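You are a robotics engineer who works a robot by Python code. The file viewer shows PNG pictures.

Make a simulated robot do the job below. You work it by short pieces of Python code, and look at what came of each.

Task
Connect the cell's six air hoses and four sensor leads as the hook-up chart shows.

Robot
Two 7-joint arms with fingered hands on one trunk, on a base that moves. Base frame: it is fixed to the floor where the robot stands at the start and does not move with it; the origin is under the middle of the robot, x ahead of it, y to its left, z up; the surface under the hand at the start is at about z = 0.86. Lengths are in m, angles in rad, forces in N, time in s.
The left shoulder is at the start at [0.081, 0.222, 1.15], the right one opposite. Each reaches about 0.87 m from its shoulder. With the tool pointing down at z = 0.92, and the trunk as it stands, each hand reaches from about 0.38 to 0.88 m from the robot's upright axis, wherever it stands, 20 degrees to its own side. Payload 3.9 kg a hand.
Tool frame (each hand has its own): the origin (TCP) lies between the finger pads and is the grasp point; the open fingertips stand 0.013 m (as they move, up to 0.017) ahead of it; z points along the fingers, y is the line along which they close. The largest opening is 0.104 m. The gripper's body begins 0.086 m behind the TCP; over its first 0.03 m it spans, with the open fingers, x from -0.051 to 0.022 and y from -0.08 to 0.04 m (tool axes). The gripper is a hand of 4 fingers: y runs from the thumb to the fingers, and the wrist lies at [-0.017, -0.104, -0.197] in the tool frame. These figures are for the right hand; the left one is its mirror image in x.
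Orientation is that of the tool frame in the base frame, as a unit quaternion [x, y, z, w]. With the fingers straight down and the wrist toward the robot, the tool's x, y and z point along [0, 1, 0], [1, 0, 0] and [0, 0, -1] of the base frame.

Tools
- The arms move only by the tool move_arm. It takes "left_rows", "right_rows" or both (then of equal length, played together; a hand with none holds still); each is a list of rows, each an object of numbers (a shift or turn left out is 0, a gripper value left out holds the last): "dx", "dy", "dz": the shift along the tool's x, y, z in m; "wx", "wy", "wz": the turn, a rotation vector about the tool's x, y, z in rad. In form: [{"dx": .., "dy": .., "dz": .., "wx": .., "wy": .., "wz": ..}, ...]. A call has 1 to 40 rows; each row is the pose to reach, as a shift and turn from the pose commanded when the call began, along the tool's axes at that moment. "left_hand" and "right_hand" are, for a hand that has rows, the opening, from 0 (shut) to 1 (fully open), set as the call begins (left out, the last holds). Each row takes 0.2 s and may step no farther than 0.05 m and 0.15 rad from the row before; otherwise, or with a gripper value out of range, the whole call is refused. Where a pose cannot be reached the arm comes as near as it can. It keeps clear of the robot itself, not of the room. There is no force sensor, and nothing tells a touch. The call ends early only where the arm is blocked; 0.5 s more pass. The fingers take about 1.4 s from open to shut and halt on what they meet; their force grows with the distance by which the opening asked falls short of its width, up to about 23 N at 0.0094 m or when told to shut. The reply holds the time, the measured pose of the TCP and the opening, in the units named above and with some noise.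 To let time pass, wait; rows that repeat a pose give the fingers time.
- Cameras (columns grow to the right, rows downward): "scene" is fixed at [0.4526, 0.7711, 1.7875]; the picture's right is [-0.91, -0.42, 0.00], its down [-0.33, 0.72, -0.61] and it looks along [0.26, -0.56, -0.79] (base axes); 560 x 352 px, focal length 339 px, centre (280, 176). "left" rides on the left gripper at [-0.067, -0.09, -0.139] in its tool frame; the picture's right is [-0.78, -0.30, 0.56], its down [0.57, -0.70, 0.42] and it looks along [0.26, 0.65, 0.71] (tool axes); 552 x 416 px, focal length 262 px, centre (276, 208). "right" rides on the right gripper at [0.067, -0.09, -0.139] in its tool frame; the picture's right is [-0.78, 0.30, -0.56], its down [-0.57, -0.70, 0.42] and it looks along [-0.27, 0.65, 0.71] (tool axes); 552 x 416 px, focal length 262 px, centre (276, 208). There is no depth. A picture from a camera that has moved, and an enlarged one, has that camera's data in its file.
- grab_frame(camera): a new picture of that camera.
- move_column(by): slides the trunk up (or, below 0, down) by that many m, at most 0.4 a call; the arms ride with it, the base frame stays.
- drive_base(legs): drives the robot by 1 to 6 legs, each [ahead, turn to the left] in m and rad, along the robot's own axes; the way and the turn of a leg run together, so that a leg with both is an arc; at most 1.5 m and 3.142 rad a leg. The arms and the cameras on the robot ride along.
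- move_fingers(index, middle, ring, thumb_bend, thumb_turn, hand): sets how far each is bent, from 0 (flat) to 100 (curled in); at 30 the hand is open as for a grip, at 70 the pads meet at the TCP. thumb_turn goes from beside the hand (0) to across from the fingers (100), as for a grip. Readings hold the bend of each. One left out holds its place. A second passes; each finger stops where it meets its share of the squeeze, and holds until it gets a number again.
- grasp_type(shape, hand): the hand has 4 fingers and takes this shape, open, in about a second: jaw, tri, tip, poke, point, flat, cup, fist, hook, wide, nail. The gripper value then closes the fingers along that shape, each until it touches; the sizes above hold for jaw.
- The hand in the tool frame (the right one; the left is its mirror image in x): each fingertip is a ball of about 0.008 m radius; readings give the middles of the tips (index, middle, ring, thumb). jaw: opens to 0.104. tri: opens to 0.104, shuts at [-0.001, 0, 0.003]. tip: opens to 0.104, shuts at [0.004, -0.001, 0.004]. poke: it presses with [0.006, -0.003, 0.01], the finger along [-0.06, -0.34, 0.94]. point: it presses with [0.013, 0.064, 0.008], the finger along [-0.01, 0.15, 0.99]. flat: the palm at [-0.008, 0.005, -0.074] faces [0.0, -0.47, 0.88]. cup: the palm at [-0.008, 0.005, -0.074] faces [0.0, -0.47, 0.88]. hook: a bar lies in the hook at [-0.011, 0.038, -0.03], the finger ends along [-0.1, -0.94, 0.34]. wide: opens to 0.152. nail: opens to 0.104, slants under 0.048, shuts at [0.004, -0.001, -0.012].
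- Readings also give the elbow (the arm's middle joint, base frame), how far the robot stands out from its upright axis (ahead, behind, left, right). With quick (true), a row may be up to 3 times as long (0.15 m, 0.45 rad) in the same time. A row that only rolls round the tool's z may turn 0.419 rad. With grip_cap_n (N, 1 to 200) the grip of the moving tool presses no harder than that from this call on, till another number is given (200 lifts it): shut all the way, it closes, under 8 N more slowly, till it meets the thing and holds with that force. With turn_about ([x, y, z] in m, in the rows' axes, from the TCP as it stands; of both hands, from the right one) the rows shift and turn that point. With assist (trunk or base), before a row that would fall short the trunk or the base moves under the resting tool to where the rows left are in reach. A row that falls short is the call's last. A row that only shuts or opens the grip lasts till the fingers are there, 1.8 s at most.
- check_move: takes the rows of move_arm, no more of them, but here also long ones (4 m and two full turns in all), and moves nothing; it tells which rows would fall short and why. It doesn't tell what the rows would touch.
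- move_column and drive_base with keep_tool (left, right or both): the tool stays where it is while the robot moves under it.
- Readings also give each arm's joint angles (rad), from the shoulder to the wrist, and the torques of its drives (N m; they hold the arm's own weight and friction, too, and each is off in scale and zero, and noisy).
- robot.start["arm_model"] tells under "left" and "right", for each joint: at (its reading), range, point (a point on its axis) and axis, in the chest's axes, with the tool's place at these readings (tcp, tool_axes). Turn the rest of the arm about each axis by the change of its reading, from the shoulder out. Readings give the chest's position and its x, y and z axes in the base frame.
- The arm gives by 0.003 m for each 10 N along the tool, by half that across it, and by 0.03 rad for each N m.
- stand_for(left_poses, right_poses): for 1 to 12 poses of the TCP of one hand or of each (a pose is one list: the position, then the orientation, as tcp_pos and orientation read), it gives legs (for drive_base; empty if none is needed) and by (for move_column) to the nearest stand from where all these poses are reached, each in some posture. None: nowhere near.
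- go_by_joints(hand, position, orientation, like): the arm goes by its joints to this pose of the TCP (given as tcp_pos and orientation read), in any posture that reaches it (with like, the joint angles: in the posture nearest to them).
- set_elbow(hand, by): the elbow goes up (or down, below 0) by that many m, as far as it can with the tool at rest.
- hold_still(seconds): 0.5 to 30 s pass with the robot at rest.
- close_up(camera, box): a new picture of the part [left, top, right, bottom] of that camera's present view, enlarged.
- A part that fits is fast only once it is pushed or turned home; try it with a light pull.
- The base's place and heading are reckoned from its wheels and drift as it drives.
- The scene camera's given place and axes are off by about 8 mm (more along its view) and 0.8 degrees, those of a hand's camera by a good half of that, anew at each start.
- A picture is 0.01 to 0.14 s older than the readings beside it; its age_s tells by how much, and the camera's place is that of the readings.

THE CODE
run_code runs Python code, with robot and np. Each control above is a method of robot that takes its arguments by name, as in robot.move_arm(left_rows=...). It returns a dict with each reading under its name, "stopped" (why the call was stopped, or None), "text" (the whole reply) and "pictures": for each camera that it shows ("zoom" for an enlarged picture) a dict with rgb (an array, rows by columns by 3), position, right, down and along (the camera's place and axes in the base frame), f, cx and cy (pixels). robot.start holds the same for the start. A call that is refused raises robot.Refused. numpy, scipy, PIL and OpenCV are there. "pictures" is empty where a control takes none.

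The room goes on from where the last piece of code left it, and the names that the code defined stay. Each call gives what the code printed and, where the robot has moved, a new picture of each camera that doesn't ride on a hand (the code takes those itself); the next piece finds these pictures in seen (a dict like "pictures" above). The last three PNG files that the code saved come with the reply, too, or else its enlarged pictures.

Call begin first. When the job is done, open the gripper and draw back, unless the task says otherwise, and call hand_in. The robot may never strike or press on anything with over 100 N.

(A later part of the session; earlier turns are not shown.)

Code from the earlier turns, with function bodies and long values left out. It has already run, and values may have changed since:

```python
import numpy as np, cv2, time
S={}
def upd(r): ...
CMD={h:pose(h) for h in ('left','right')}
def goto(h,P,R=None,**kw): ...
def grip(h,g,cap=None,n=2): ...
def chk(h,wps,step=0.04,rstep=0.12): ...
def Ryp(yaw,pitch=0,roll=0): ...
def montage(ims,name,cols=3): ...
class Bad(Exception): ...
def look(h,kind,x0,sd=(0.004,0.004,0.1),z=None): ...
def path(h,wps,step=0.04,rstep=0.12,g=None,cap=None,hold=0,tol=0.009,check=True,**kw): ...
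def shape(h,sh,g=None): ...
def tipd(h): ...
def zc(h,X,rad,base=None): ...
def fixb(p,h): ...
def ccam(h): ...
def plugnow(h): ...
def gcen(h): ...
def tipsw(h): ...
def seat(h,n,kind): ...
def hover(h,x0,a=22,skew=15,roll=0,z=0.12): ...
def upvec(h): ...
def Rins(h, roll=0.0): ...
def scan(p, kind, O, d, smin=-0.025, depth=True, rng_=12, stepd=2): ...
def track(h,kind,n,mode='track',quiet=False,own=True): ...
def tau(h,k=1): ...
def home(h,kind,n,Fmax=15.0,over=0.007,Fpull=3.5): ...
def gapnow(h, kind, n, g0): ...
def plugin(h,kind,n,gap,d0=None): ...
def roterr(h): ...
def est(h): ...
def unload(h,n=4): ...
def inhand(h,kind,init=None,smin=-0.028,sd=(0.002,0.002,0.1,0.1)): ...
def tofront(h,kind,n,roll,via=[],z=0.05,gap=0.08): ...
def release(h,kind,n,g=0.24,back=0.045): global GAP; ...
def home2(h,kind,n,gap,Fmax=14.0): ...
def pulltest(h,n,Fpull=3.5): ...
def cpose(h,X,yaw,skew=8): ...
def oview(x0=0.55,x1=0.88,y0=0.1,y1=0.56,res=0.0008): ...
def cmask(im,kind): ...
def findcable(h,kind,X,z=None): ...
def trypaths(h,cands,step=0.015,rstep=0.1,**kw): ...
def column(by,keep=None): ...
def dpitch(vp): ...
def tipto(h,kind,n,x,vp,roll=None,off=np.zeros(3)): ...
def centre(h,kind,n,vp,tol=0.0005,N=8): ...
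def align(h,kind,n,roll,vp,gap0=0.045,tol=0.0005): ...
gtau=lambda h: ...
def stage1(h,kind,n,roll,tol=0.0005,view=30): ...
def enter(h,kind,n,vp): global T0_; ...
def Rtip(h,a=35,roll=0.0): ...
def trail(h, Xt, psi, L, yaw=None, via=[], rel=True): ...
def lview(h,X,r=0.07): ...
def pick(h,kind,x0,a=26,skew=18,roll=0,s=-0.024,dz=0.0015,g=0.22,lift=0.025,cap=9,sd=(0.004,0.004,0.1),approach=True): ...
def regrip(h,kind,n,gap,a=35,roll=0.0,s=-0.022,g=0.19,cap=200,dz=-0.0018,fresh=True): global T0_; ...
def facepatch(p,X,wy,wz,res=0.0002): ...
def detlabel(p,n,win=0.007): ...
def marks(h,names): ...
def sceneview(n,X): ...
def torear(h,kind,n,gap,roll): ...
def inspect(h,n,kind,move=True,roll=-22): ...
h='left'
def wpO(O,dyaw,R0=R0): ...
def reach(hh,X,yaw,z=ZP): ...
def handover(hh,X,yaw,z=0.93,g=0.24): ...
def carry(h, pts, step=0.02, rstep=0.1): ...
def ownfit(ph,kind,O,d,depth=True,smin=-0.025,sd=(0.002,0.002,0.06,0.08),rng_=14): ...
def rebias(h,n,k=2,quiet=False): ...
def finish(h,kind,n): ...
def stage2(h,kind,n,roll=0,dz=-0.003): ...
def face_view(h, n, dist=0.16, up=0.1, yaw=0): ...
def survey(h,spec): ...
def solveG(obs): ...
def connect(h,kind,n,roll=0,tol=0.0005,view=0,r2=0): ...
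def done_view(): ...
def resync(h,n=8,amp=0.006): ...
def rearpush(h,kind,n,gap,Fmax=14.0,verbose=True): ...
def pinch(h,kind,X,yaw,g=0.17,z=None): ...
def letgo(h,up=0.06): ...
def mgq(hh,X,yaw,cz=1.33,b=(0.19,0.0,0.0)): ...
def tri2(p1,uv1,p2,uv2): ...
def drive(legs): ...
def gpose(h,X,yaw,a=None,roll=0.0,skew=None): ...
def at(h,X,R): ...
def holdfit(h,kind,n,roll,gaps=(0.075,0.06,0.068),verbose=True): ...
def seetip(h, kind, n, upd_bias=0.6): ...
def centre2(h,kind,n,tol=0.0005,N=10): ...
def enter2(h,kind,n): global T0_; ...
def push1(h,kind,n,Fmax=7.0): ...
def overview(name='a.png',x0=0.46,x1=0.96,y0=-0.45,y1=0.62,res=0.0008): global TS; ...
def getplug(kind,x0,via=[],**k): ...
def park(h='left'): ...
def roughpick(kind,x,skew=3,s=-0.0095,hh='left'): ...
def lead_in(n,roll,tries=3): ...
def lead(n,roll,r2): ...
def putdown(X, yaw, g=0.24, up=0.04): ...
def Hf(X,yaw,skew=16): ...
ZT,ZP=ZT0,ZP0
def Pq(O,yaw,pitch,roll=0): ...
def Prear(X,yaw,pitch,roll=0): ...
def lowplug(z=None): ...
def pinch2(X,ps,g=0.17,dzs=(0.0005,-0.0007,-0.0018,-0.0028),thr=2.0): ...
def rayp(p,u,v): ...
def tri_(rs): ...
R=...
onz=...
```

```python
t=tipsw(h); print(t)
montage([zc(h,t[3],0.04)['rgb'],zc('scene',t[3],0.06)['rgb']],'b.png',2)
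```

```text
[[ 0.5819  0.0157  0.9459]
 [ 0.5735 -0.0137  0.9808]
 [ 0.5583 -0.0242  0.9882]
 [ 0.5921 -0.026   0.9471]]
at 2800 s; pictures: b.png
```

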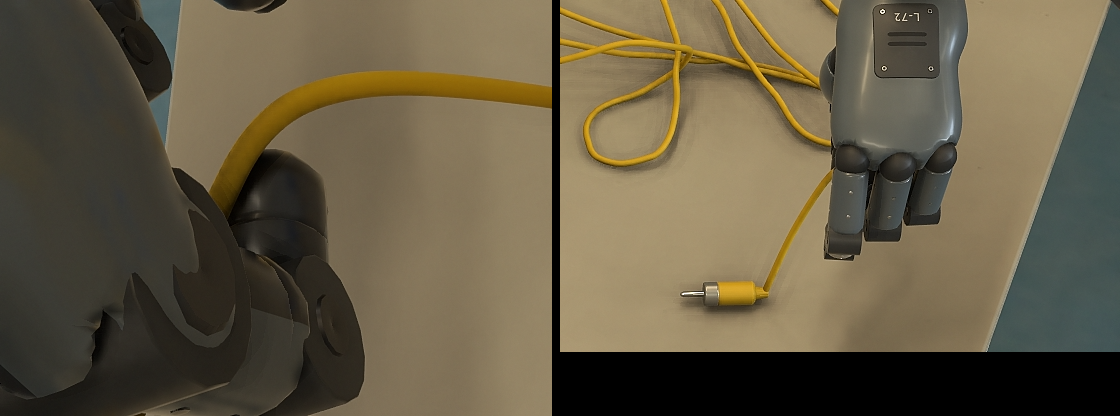

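```python
try:
    path(h,[at(h,[0.575,-0.01,0.91],R),at(h,[0.565,-0.015,0.882],R)],step=0.008)
    grip(h,0.7,cap=200,n=6)
    t=tipsw(h); print(t)
    i1=robot.grab_frame(camera='left')['pictures']['left']['rgb']
    goto(h,CMD[h][0]+[0.03,-0.012,0.0],None,step=0.008)
    i2=robot.grab_frame(camera='left')['pictures']['left']['rgb']
    montage([i1,i2,zc('scene',[0.62,0.0,0.87],0.12)['rgb']],'b.png',3)
except Bad as e:
    print('BAD',e)
```

```text
[[ 0.5534  0.0281  0.8693]
 [ 0.5524 -0.0238  0.9198]
 [ 0.5366 -0.0352  0.9259]
 [ 0.5793 -0.0563  0.8699]]
at 2806 s; pictures: scene, b.png
```

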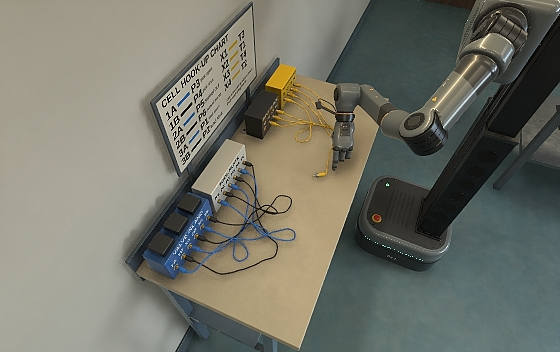

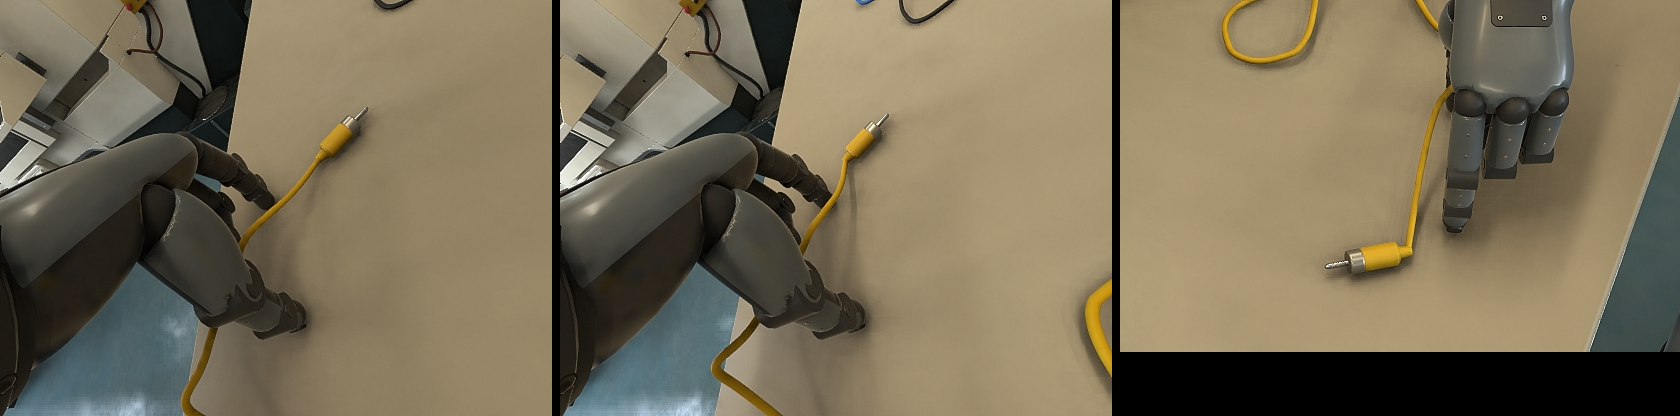

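```python
try:
    print(S['left_bend'])
    t=tipsw(h); i0=zc(h,t[1],0.05)['rgb']
    goto(h,CMD[h][0]+[0,0,0.025],None,step=0.008)
    r=upd(robot.move_fingers(middle=35,ring=35,hand='left')); print(r['stopped'],S['left_bend']); print(tipsw(h))
    i2=robot.grab_frame(camera='left')['pictures']['left']['rgb']
    montage([i0,i2,zc('scene',[0.62,0.0,0.87],0.12)['rgb']],'b.png',3)
except Bad as e:
    print('BAD',e)
```

```text
[42.0, 93.0, 95.0, 43.0, 99.0]
None [43.0, 79.0, 81.0, 41.0, 99.0]
[[ 0.583   0.0158  0.8896]
 [ 0.5782 -0.026   0.918 ]
 [ 0.5624 -0.038   0.9251]
 [ 0.6097 -0.0699  0.8914]]
at 2808 s; pictures: scene, b.png
```

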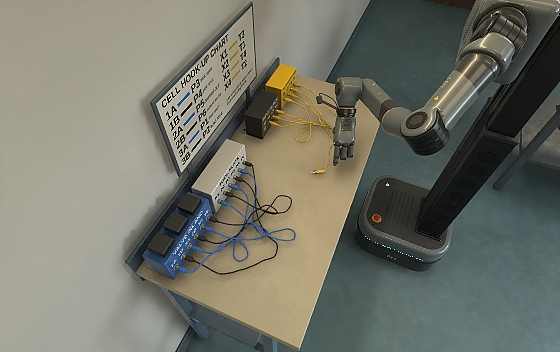

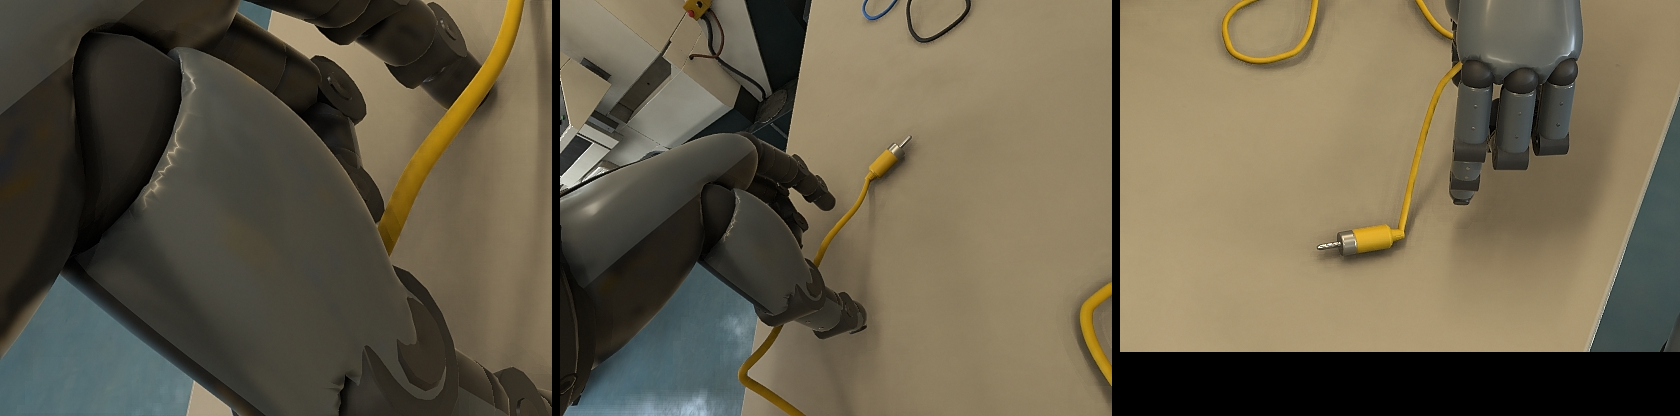

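```python
for i in range(3):
    r=upd(robot.move_fingers(middle=35,ring=35,hand='left')); print(r['stopped'],S['left_bend'])
    if S['left_bend'][1]<40: break
print(tipsw(h))
pl=robot.grab_frame(camera='left')['pictures']['left']; s=zc('scene',[0.60,-0.03,0.89],0.12)
montage([pl['rgb'],s['rgb']],'b.png',2)
```

```text
None [43.0, 53.0, 61.0, 43.0, 99.0]
None [43.0, 37.0, 45.0, 41.0, 99.0]
[[ 0.583   0.0158  0.8896]
 [ 0.5603  0.0139  0.892 ]
 [ 0.544  -0.0032  0.8986]
 [ 0.6103 -0.0696  0.8915]]
at 2811 s; pictures: scene, b.png
```

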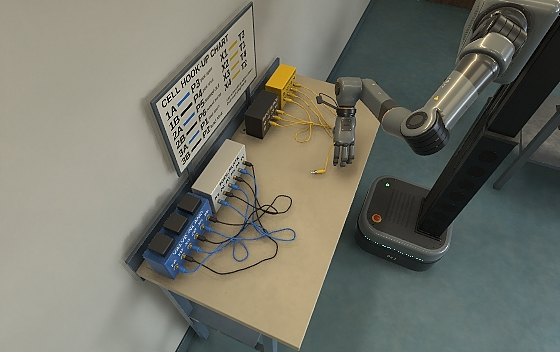

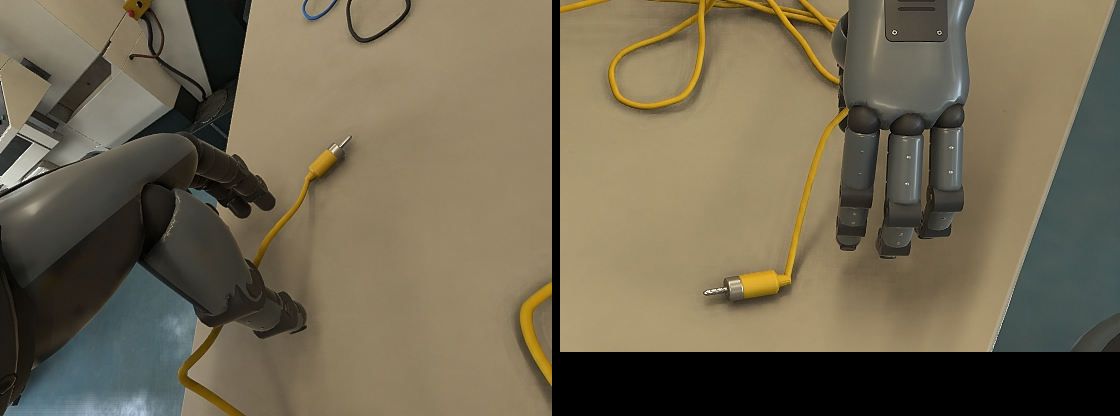

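```python
pc=ccam(h)
def poly(pts,n=30):
    pts=np.array(pts,float); return np.concatenate([np.linspace(pts[i],pts[i+1],n) for i in range(len(pts)-1)])
SP=poly([(228,278),(240,220),(255,165),(270,125),(288,110)])
def miss(r1,r2):
    n=np.cross(r1[1],r2[1]); return abs((r1[0]-r2[0])@n)/np.linalg.norm(n)
for a in [(309,180),(303,200),(285,220),(268,238),(260,258)]:
    r1=rayp(pc,*a); ms=[miss(r1,rayp(s,*b)) for b in SP]; j=int(np.argmin(ms)); print(a,SP[j].round(),round(ms[j],4),tri_([r1,rayp(s,*SP[j])]))
for a in [(218,330),(185,375),(240,415)]:
    print(a,[onz(pc,*a,z=z).round(3) for z in (0.865,0.9,0.93)])
```

```text
(309, 180) [228. 278.] 0.0052 [0.607  0.0395 0.8685]
(303, 200) [236. 238.] 0.0 [0.6091 0.0158 0.878 ]
(285, 220) [255. 165.] 0.0001 [ 0.6131 -0.0156  0.9082]
(268, 238) [269. 126.] 0.0 [ 0.6127 -0.0334  0.9239]
(260, 258) [282. 115.] 0.0 [ 0.6088 -0.0446  0.9247]
(218, 330) [array([ 0.523, -0.075,  0.865]), array([ 0.559, -0.078,  0.9  ]), array([ 0.59, -0.08,  0.93])]
(185, 375) [array([ 0.493, -0.109,  0.865]), array([ 0.535, -0.104,  0.9  ]), array([ 0.572, -0.101,  0.93 ])]
(240, 415) [array([ 0.555, -0.126,  0.865]), array([ 0.584, -0.118,  0.9  ]), array([ 0.609, -0.111,  0.93 ])]
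at 2811 s; pictures: none, as the robot has not moved
```

```python
try:
    r=upd(robot.move_fingers(thumb_bend=25,hand='left')); print(S['left_bend'])
    ims=[]
    for d in [(0.015,-0.005,0.02),(0.015,0,0.025),(0.0,0.0,0.03)]:
        goto(h,CMD[h][0]+np.array(d),None,step=0.008)
        ims+=[robot.grab_frame(camera='left')['pictures']['left']['rgb'],zc('scene',[0.60,-0.03,0.89],0.12)['rgb']]
    montage(ims[0::2]+ims[1::2],'b.png',3); print(tipsw(h))
except Bad as e:
    print('BAD',e)
```

```text
[43.0, 35.0, 35.0, 30.0, 99.0]
[[ 0.6127  0.0108  0.9645]
 [ 0.5891  0.0105  0.9664]
 [ 0.568   0.0011  0.9702]
 [ 0.6438 -0.0921  0.9684]]
at 2816 s; pictures: scene, b.png
```

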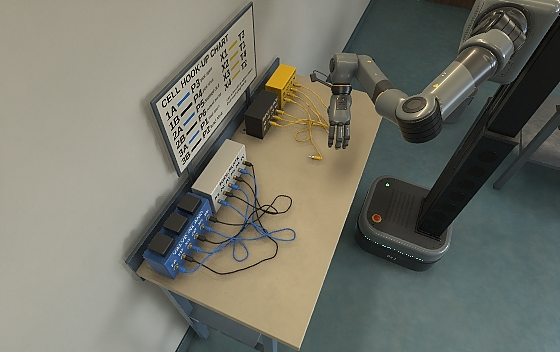

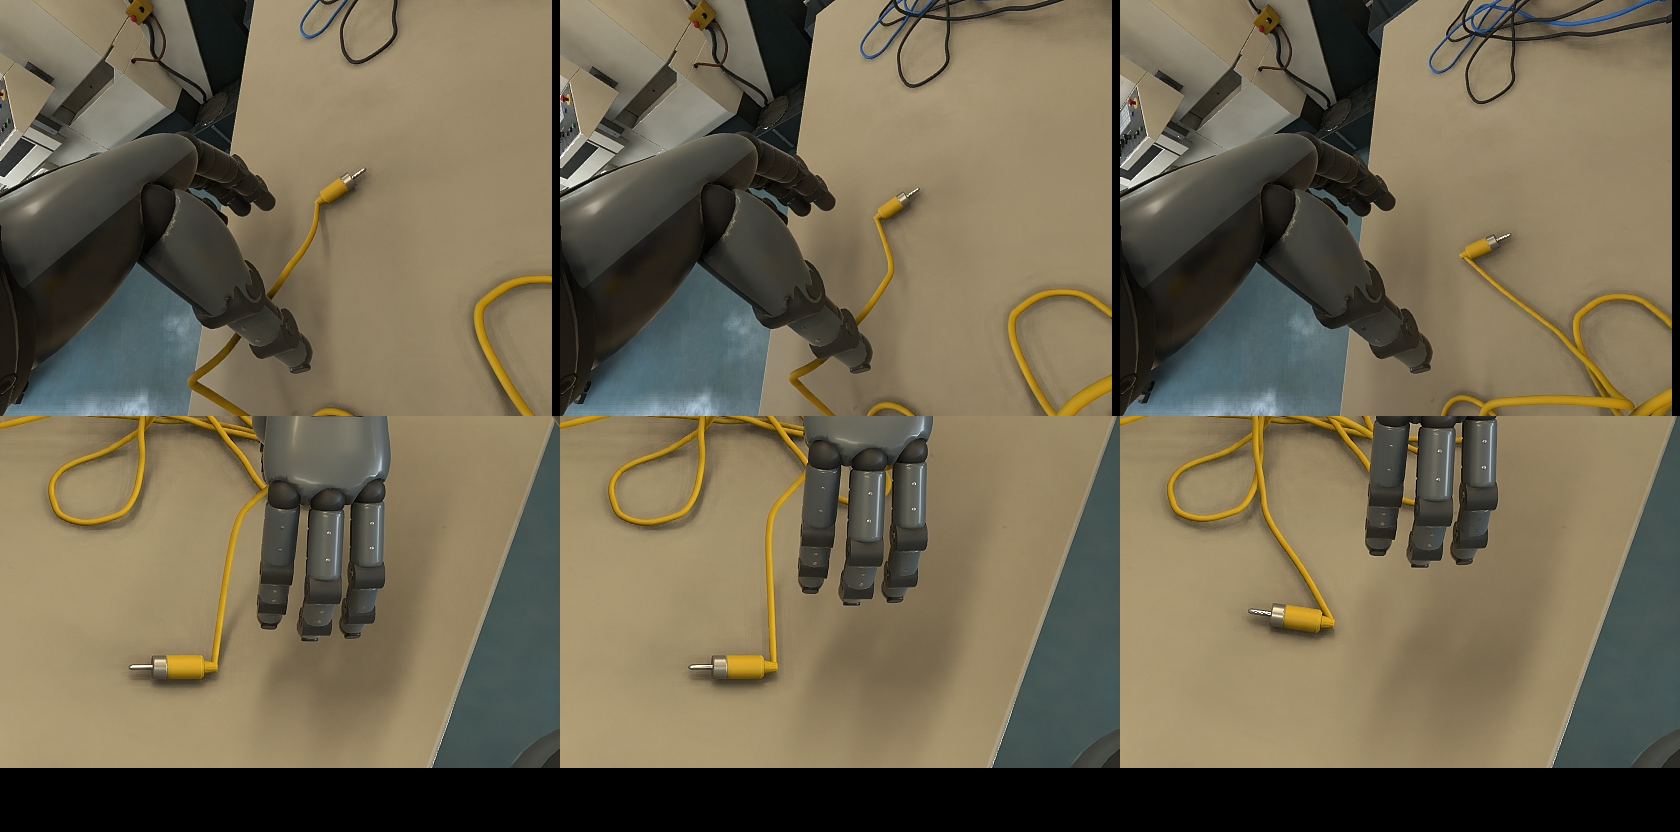

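```python
try:
    goto(h,CMD[h][0]+[0,0,0.03],None)
    shape(h,'nail',0.26); print(S['left_bend'])
    park(); overview('a.png',0.48,0.92,-0.35,0.15,0.0004)
except Bad as e:
    print('BAD',e)
```

```text
[71.0, 93.0, 95.0, 50.0, 100.0]
at 2826 s; pictures: scene, a.png
```

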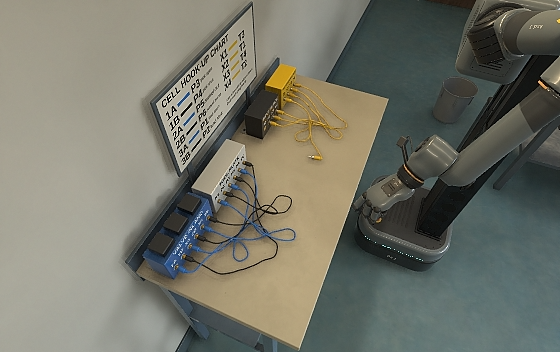

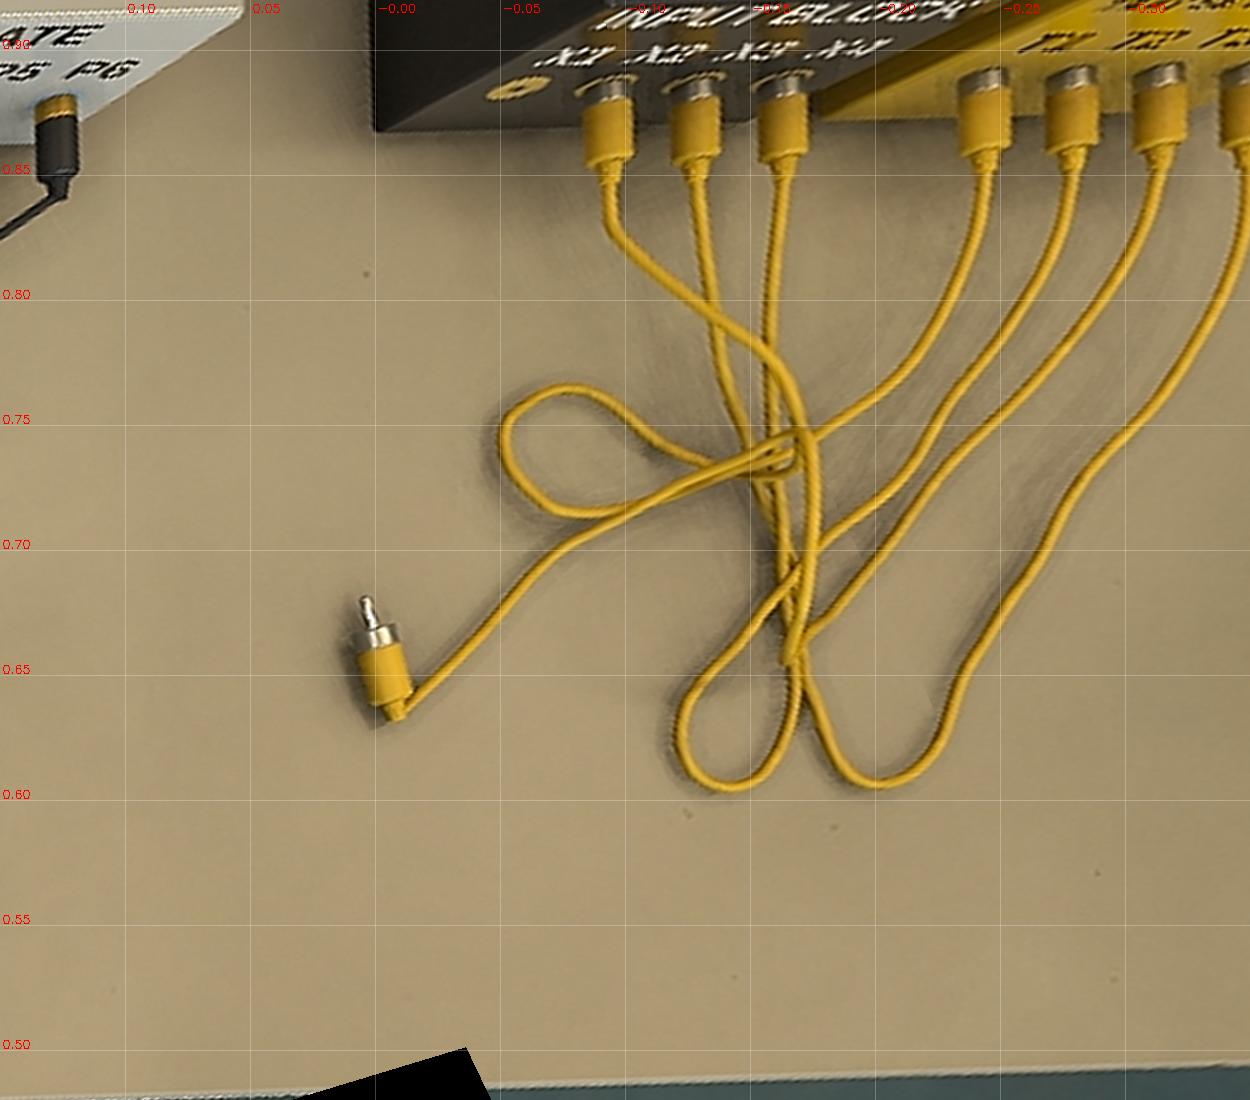

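```python
try:
    x0=[0.655,-0.003,np.radians(15)]
    path(h,[(np.array([0.60,0.14,1.02]),Ryp(30,0)),hover(h,x0,a=26,skew=3,z=0.09)])
    resync(h,6)
    roughpick('y',x0)
    print(tipd(h),S['left_joint angles'])
    montage([zc(h,plugnow(h)[0],0.05)['rgb'],robot.grab_frame(camera='left')['pictures']['left']['rgb']],'b.png',2)
except Bad as e:
    print('BAD',e)
```

```text
resync [-1.3  1.   1.9] [0.8 0.6 0.6] [-0.01  0.39 -0.26]
seen [ 0.6563 -0.0016] 14.2 sc 0.48
  down [0.9 0.1 2.4] [3.1 1.8]
  closed 25.5 [3.2 0.5]
inhand sc 0.29 O_tool [-9.9 -6.8 -6. ] d_tool [-0.86 -0.38  0.34] yaw,pitch [-5.2  3.8] grip s -8.6 tips above axis 4.1 tipd 25.7
note bad hold
25.7 [-0.084, 0.6, -0.525, 1.813, -0.258, -1.691, 2.587]
at 2842 s; pictures: scene, a.png, b.png
```

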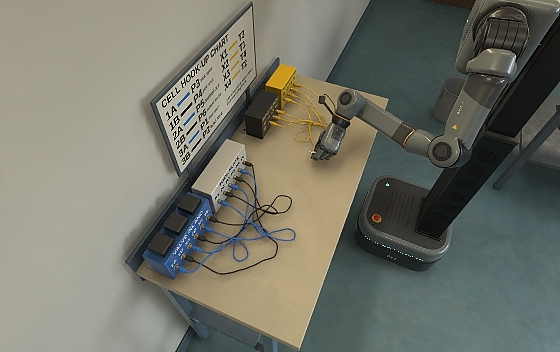

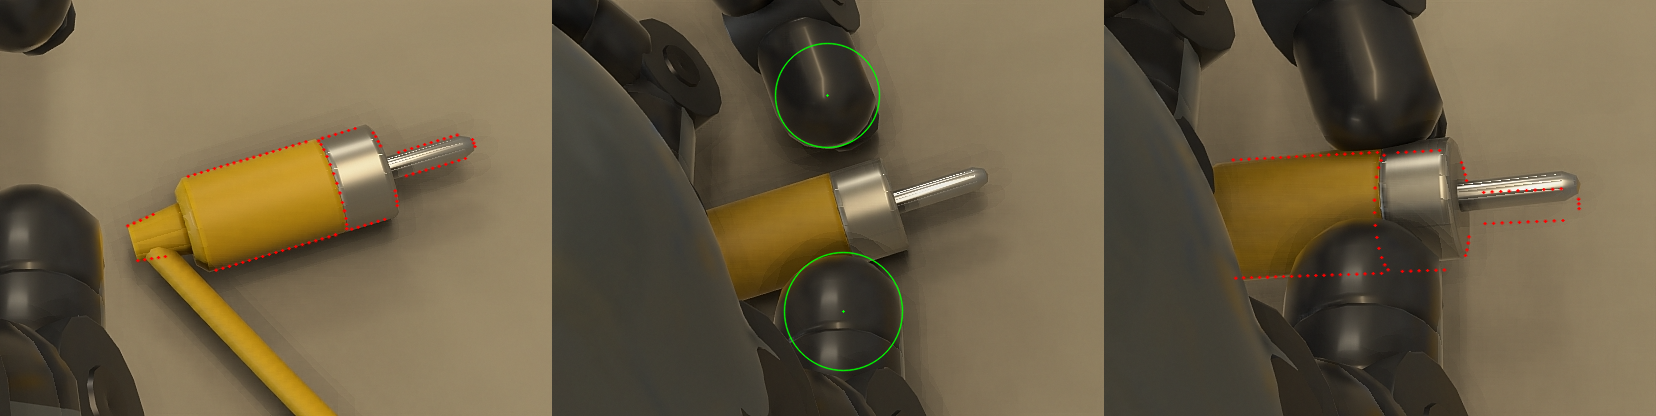

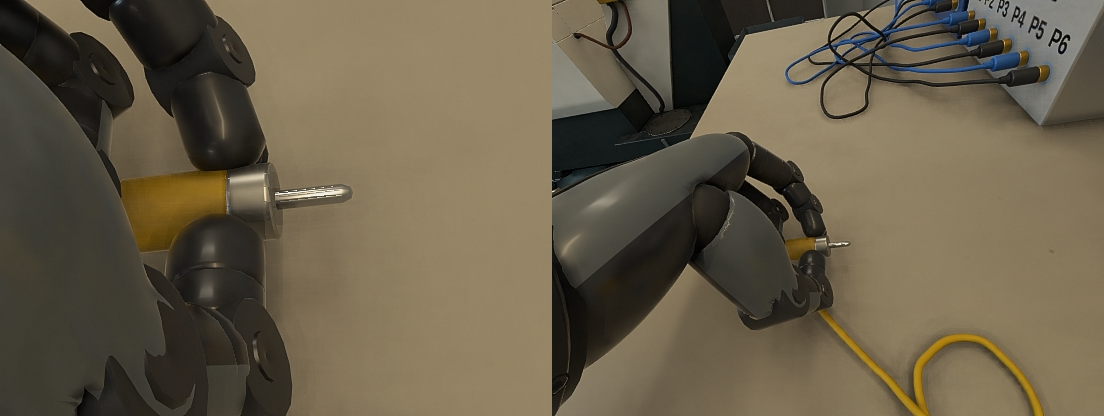

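```python
try:
    im,sc=inhand(h,'y',smin=-0.02)
    carry(h,[([0.65,0.05,0.90],20),([0.59,0.05,0.93],28),([0.575,0.01,0.96],25)],step=0.012)
    print(tipd(h),S['left_joint angles'])
    montage([im,robot.grab_frame(camera='left')['pictures']['left']['rgb'],zc('scene',[0.62,-0.06,0.89],0.2)['rgb']],'b.png',3)
except Bad as e:
    print('BAD',e)
```

```text
inhand sc 0.30 O_tool [-8.6 -5.8 -4.9] d_tool [-0.81 -0.24  0.53] yaw,pitch [ 3.3 -7.1] grip s -8.3 tips above axis 4.1 tipd 25.7
25.7 [-0.284, 0.216, -0.255, 2.063, -0.625, -1.972, 2.435]
at 2845 s; pictures: scene, b.png
```

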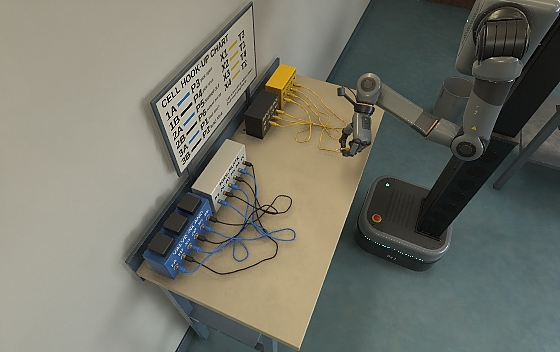

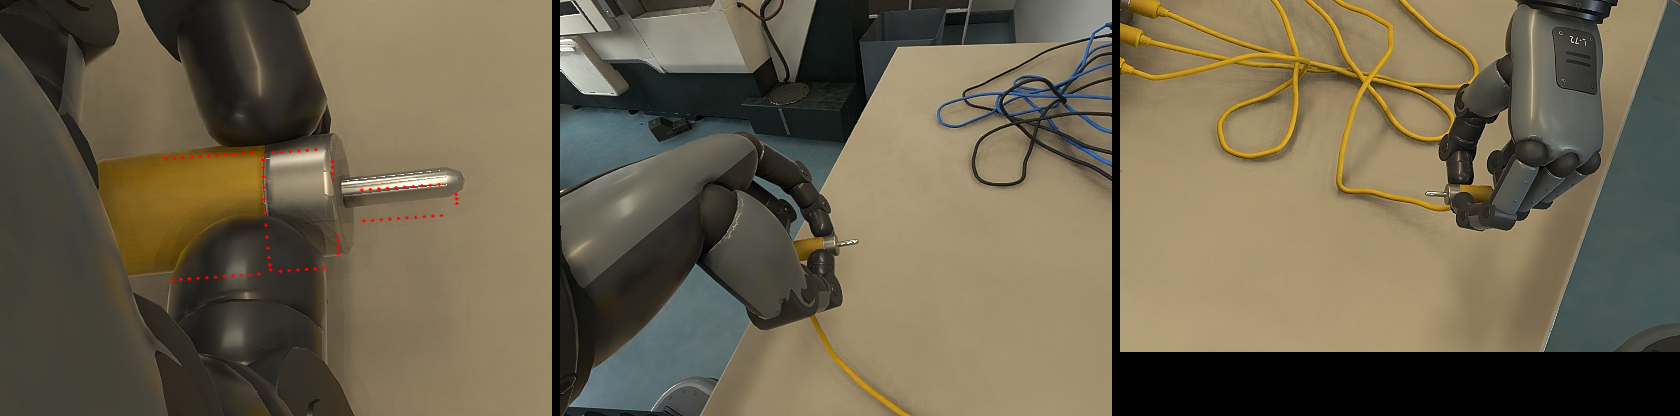

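```python
try:
    carry(h,[([0.61,0.02,1.01],25),([0.67,0.045,1.0],30),([0.73,0.075,0.95],36),([0.755,0.09,0.905],38)],step=0.012)
    print(tipd(h),S['left_joint angles'])
    montage([zc(h,plugnow(h)[0],0.05)['rgb'],robot.grab_frame(camera='left')['pictures']['left']['rgb'],zc('scene',[0.68,-0.0,0.89],0.2)['rgb']],'b.png',3)
except Bad as e:
    print('BAD',e)
```

```text
25.7 [0.417, 0.159, 0.089, 1.072, -0.597, -1.747, 2.564]
at 2850 s; pictures: scene, b.png
```

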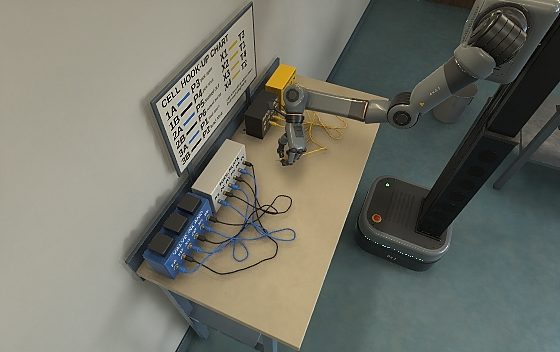

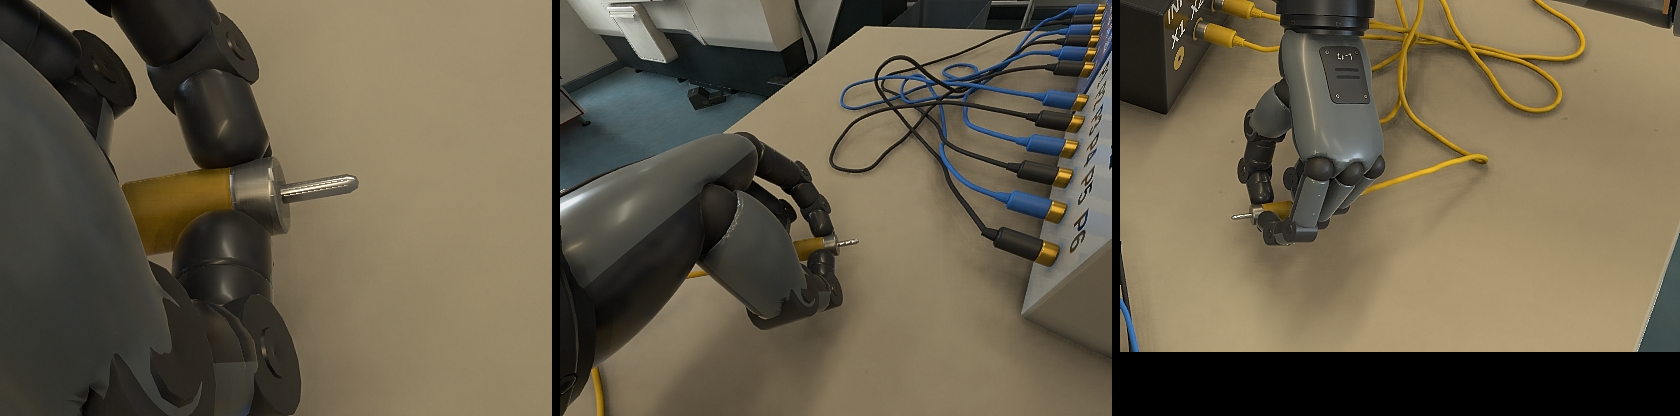

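```python
try:
    g=gcen(h); print(g)
    goto(h,CMD[h][0]+[0,0,ZP+0.0045-g[2]],None,step=0.007); print(tipsw(h)[[0,3]])
    i0=zc(h,gcen(h),0.05)['rgb']
    grip(h,0.24,cap=200,n=4)
    i1=zc(h,gcen(h),0.05)['rgb']
    g=gcen(h)
    goto(h,CMD[h][0]+[0,0,0.03],None,step=0.012)
    goto(h,CMD[h][0]+[-0.03,-0.02,0.03],None,step=0.02)
    x,sc,im=look(h,'y',[g[0]-0.005,g[1]-0.004,np.radians(40)],sd=(0.006,0.006,0.2)); print(x[:2],np.degrees(x[2]),sc)
    montage([i0,i1,im,robot.grab_frame(camera='left')['pictures']['left']['rgb']],'b.png',2)
    x0=x.copy()
    H=hover(h,x0,a=26,skew=16,z=0.06); G=gpose(h,[x0[0],x0[1],ZP],x0[2],a=np.radians(26),skew=np.radians(16))
    print(chk(h,[H,G])[:300])
except Bad as e:
    print('BAD',e)
```

```text
[0.7472 0.0871 0.9103]
[[0.7426 0.0967 0.8732]
 [0.757  0.0756 0.8707]]
[0.7407 0.0868] 46.78100002644152 0.5118716101814774
every row is in reach
left fingertips at the last pose, as now bent (base frame): [[0.721, 0.094, 0.869], [0.727, 0.055, 0.89], [0.721, 0.034, 0.89], [0.754, 0.068, 0.866]]
at 2856 s; pictures: scene, b.png
```

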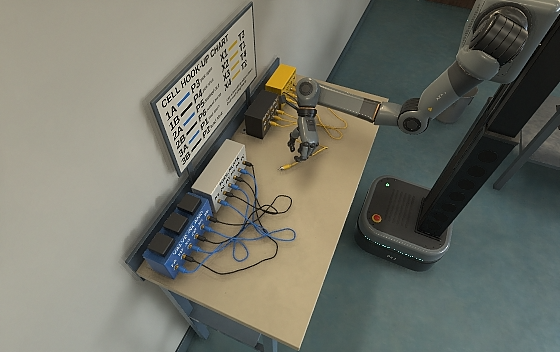

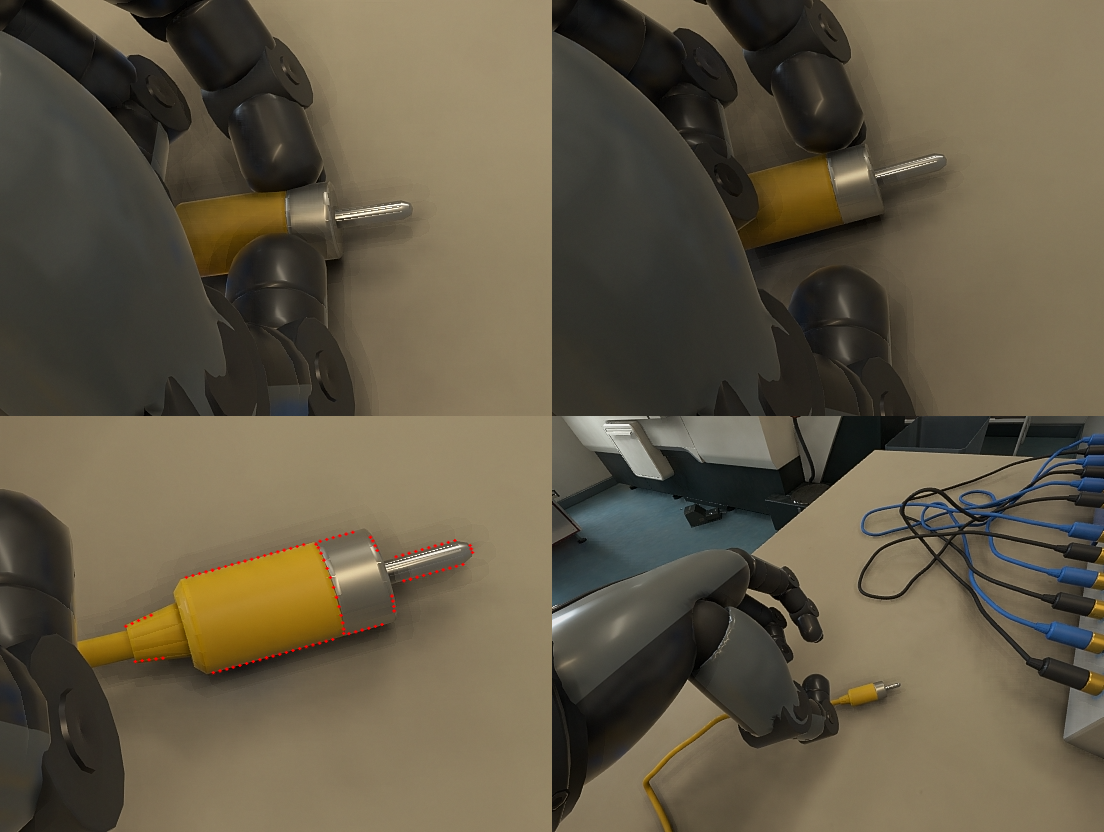

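```python
try:
    path(h,[H],step=0.03)
    ims=pick(h,'y',x0,skew=16,s=-0.0245)
    montage(ims,'b.png',3)
except Bad as e:
    print('BAD',e)
print(tipd(h))
```

```text
seen [0.7412 0.0825] 49.2 sc 0.52
  down [0.4 0.6 2.4] [3.1 1.7]
  closed 25.8 [3.  1.5]
inhand sc 0.49 O_tool [-22.3 -12.   -2.1] d_tool [-0.87 -0.41  0.28] yaw,pitch [41.2  7.8] grip s -21.8 tips above axis 3.6 tipd 25.0
25.0
at 2864 s; pictures: scene, b.png
```

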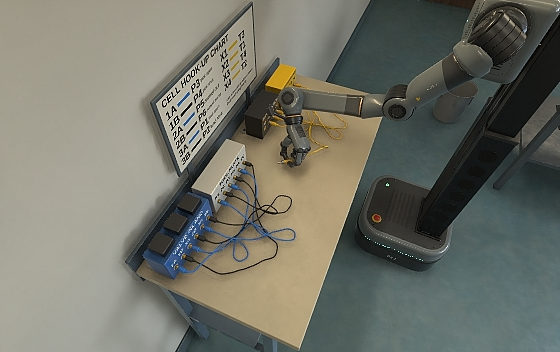

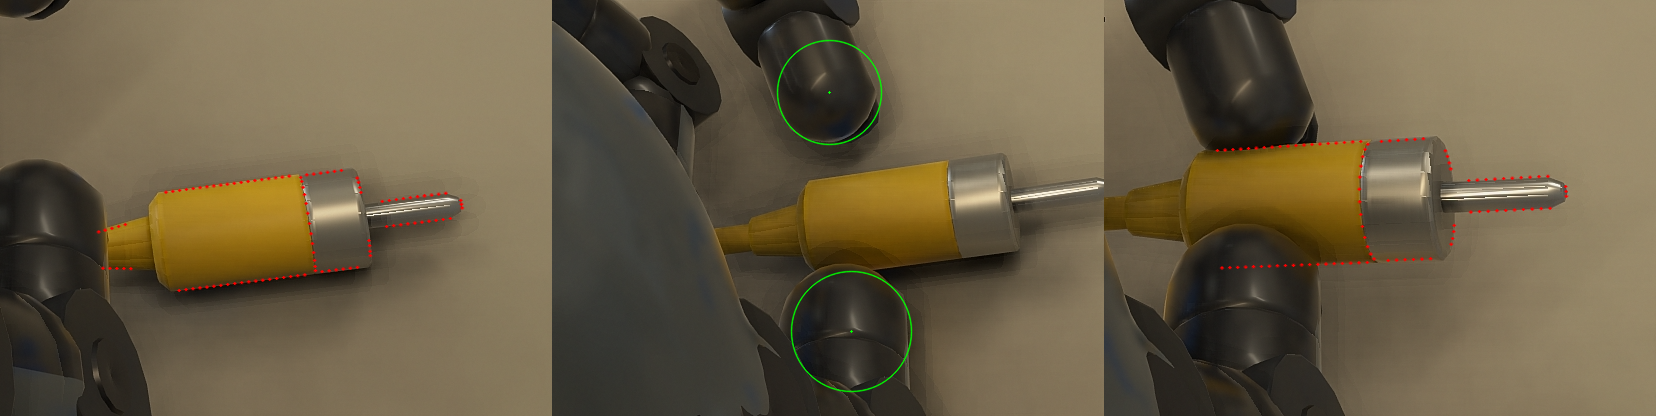

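```python
try:
    O0,d0=plugnow(h)
    carry(h,[([0.755,0.075,0.89],36)],step=0.012)
    g=gcen(h); goto(h,CMD[h][0]+[0,0,ZP+0.004-g[2]],None,step=0.007)
    grip(h,0.24,cap=200,n=4); O0,d0=plugnow(h)
    goto(h,CMD[h][0]+[0,0,0.025],None,step=0.012)
    goto(h,CMD[h][0]+[-0.02,-0.015,0.015],None,step=0.02)
    c=O0-0.015*d0
    x,sc,im=look(h,'y',[c[0],c[1],np.radians(38)],sd=(0.005,0.005,0.2)); print(x[:2],np.degrees(x[2]),sc)
    ims=pick(h,'y',x,a=28,skew=16,s=-0.0255)
    montage(ims,'b.png',3)
except Bad as e:
    print('BAD',e)
print(tipd(h))
```

```text
[0.7412 0.0653] 41.52446715636668 0.5318693395014883
seen [0.7422 0.0653] 42.7 sc 0.52
  down [ 0.1 -0.2  2.2] [4.  0.4]
  closed 23.4 [3.3 2. ]
inhand sc 0.48 O_tool [-24.2 -12.4  -0.5] d_tool [-0.87 -0.44  0.21] yaw,pitch [32.2 13. ] grip s -24.0 tips above axis 6.0 tipd 25.7
25.7
at 2876 s; pictures: scene, b.png
```

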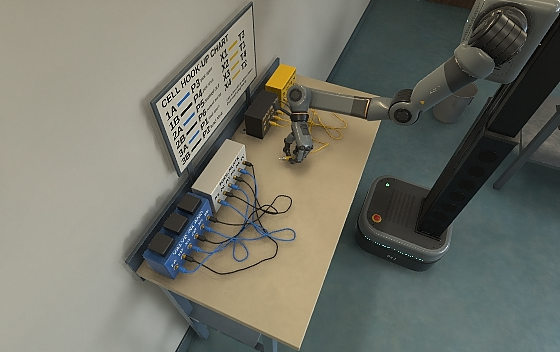

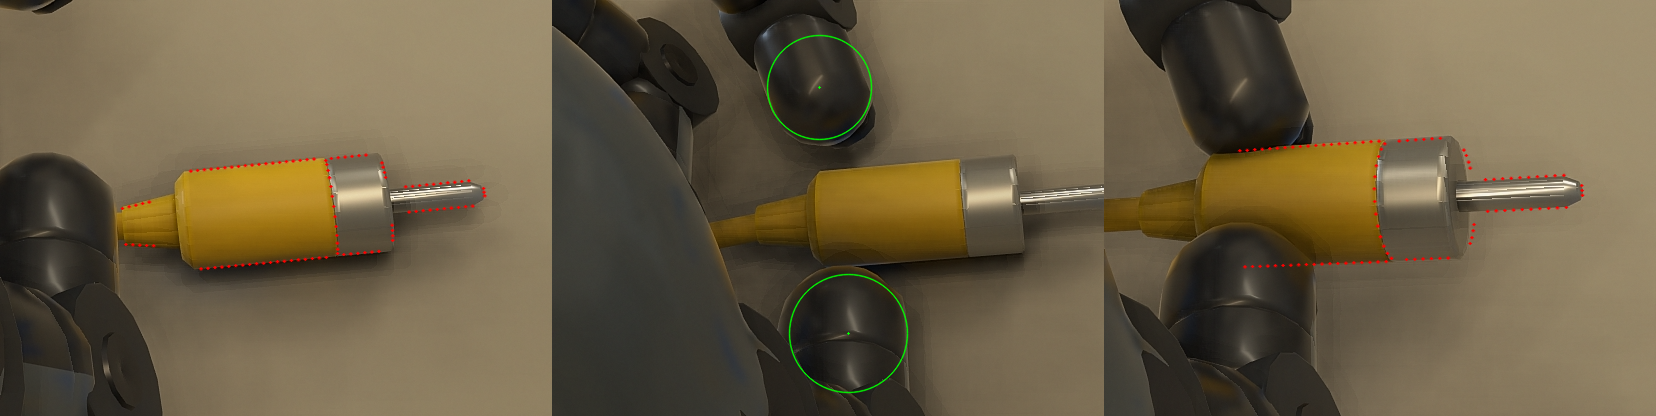

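```python
def setdown_repick(X,yaw,**k):
    carry(h,[([X[0],X[1],0.89],yaw)],step=0.012)
    g=gcen(h); goto(h,CMD[h][0]+[0,0,ZP+0.005-g[2]],None,step=0.007)
    grip(h,0.24,cap=200,n=4); O0,d0=plugnow(h)
    goto(h,CMD[h][0]+[0,0,0.025],None,step=0.012)
    goto(h,CMD[h][0]+[-0.02,-0.015,0.015],None,step=0.02)
    c=O0-0.015*d0
    x,sc,im=look(h,'y',[c[0],c[1],np.radians(yaw+4)],sd=(0.005,0.005,0.2)); print(x[:2],np.degrees(x[2]),sc)
    ims=pick(h,'y',x,**k)
    montage(ims,'b.png',3)
try:
    setdown_repick([0.745,0.055],26,a=33,skew=16,s=-0.0245,dz=0.001)
except Bad as e:
    print('BAD',e)
print(tipd(h))
```

```text
[0.6979 0.054 ] 46.10960874696131 0.23312193526223596
seen [0.7057 0.0731] 57.6 sc 0.51
  down [ 0.5 -2.3  3.2] [4.3 2.1]
  down [-0.4 -1.7  3.6] [4.7 2.5]
  down [-0.8 -1.1  3.6] [4.2 3. ]
  closed 25.7 [4.9 2.3]
inhand sc 0.48 O_tool [-20.6  -8.    3.3] d_tool [-0.85 -0.29  0.43] yaw,pitch [56.4  6.2] grip s -22.0 tips above axis 6.6 tipd 26.1
26.1
at 2891 s; pictures: scene, b.png
```

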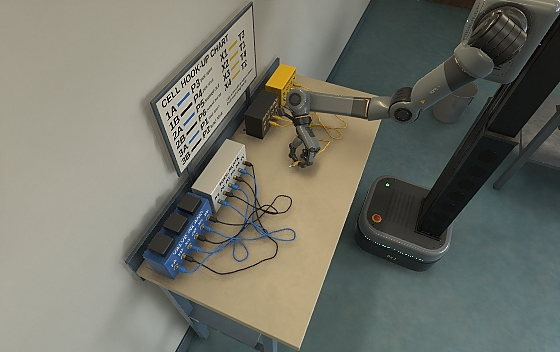

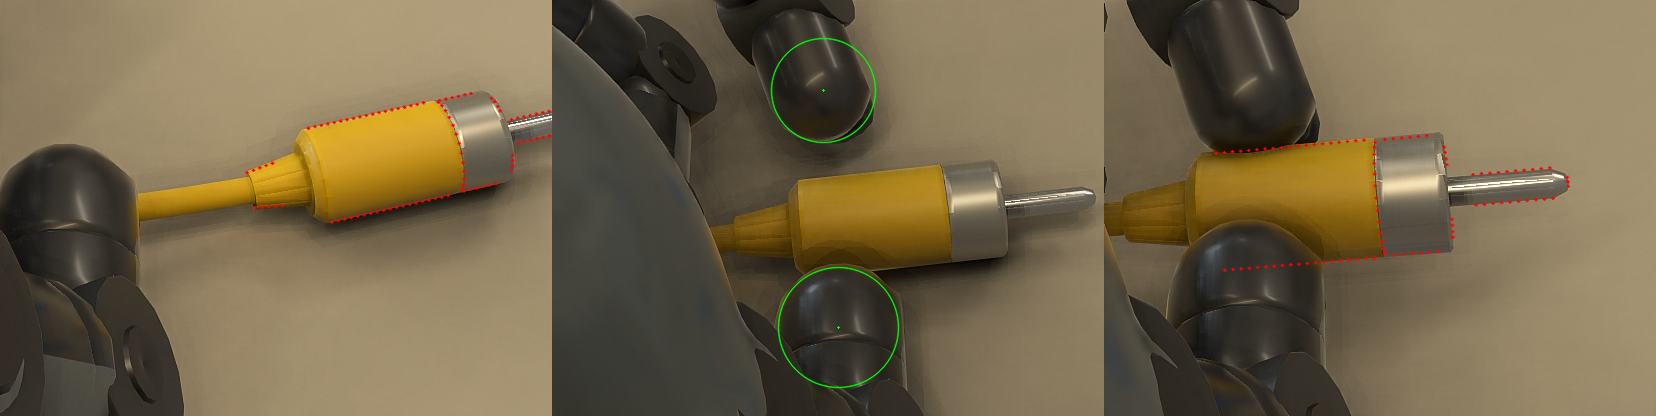

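```python
try:
    carry(h,[([0.745,0.06,0.905],40),([0.765,0.01,0.92],15),([0.77,-0.025,0.925],2)],step=0.012)
    resync(h,6,amp=0.004)
    im,sc=inhand(h,'y')
    tofront(h,'y','X1',-22,z=0.025,gap=0.08)
    im2,sc=inhand(h,'y')
    p=robot.grab_frame(camera='left')['pictures']['left']
    montage([im,im2,p['rgb']],'b.png',3)
except Bad as e:
    print('BAD',e)
print(tipd(h),S['left_joint angles'])
```

```text
resync [ 2.2 -0.8  0.1] [0.7 0.9 1.2] [ 0.2  -0.19  0.31]
inhand sc 0.52 O_tool [-21.1  -8.7   3.3] d_tool [-0.86 -0.28  0.42] yaw,pitch [2.9 6.4] grip s -21.9 tips above axis 5.6 tipd 24.9
inhand sc 0.49 O_tool [-20.2  -8.8   4.5] d_tool [-0.85 -0.31  0.43] yaw,pitch [-0.2 -0.2] grip s -22.4 tips above axis 6.9 tipd 23.9
23.9 [0.129, 0.22, -0.105, 1.696, -0.161, -1.681, 2.182]
at 2898 s; pictures: scene, b.png
```

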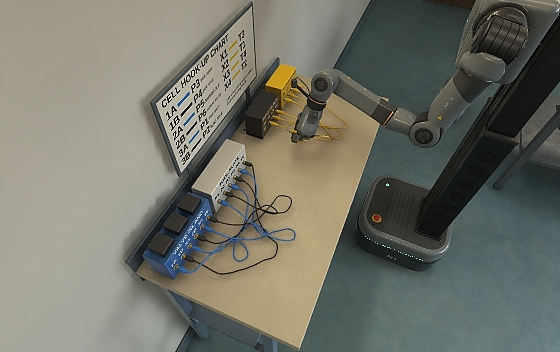

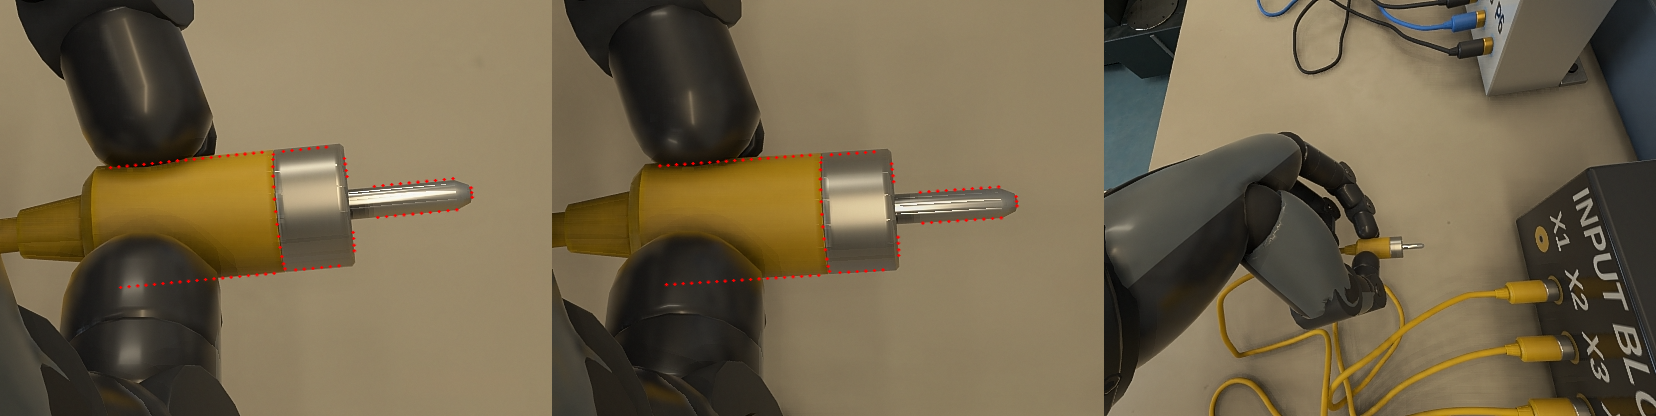

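```python
try:
    path(h,[Pq([0.765,0.01,0.91],12,0,0),Pq([0.76,0.025,0.89],20,0,0)],step=0.012)
    print(tipd(h))
    g=gcen(h); goto(h,CMD[h][0]+[0,0,ZP+0.006-g[2]],None,step=0.007)
    grip(h,0.24,cap=200,n=6); O0,d0=plugnow(h)
    goto(h,CMD[h][0]+[0,0,0.025],None,step=0.012)
    goto(h,CMD[h][0]+[-0.025,-0.01,0.025],None,step=0.02)
    c=O0-0.015*d0
    x,sc,im=look(h,'y',[c[0],c[1],np.radians(24)],sd=(0.006,0.006,0.2)); print(x[:2],np.degrees(x[2]),sc)
    montage([im,robot.grab_frame(camera='left')['pictures']['left']['rgb']],'b.png',2)
except Bad as e:
    print('BAD',e)
```

```text
23.9
[0.7466 0.0203] 30.017831431820635 0.3913336237668981
at 2906 s; pictures: scene, b.png
```

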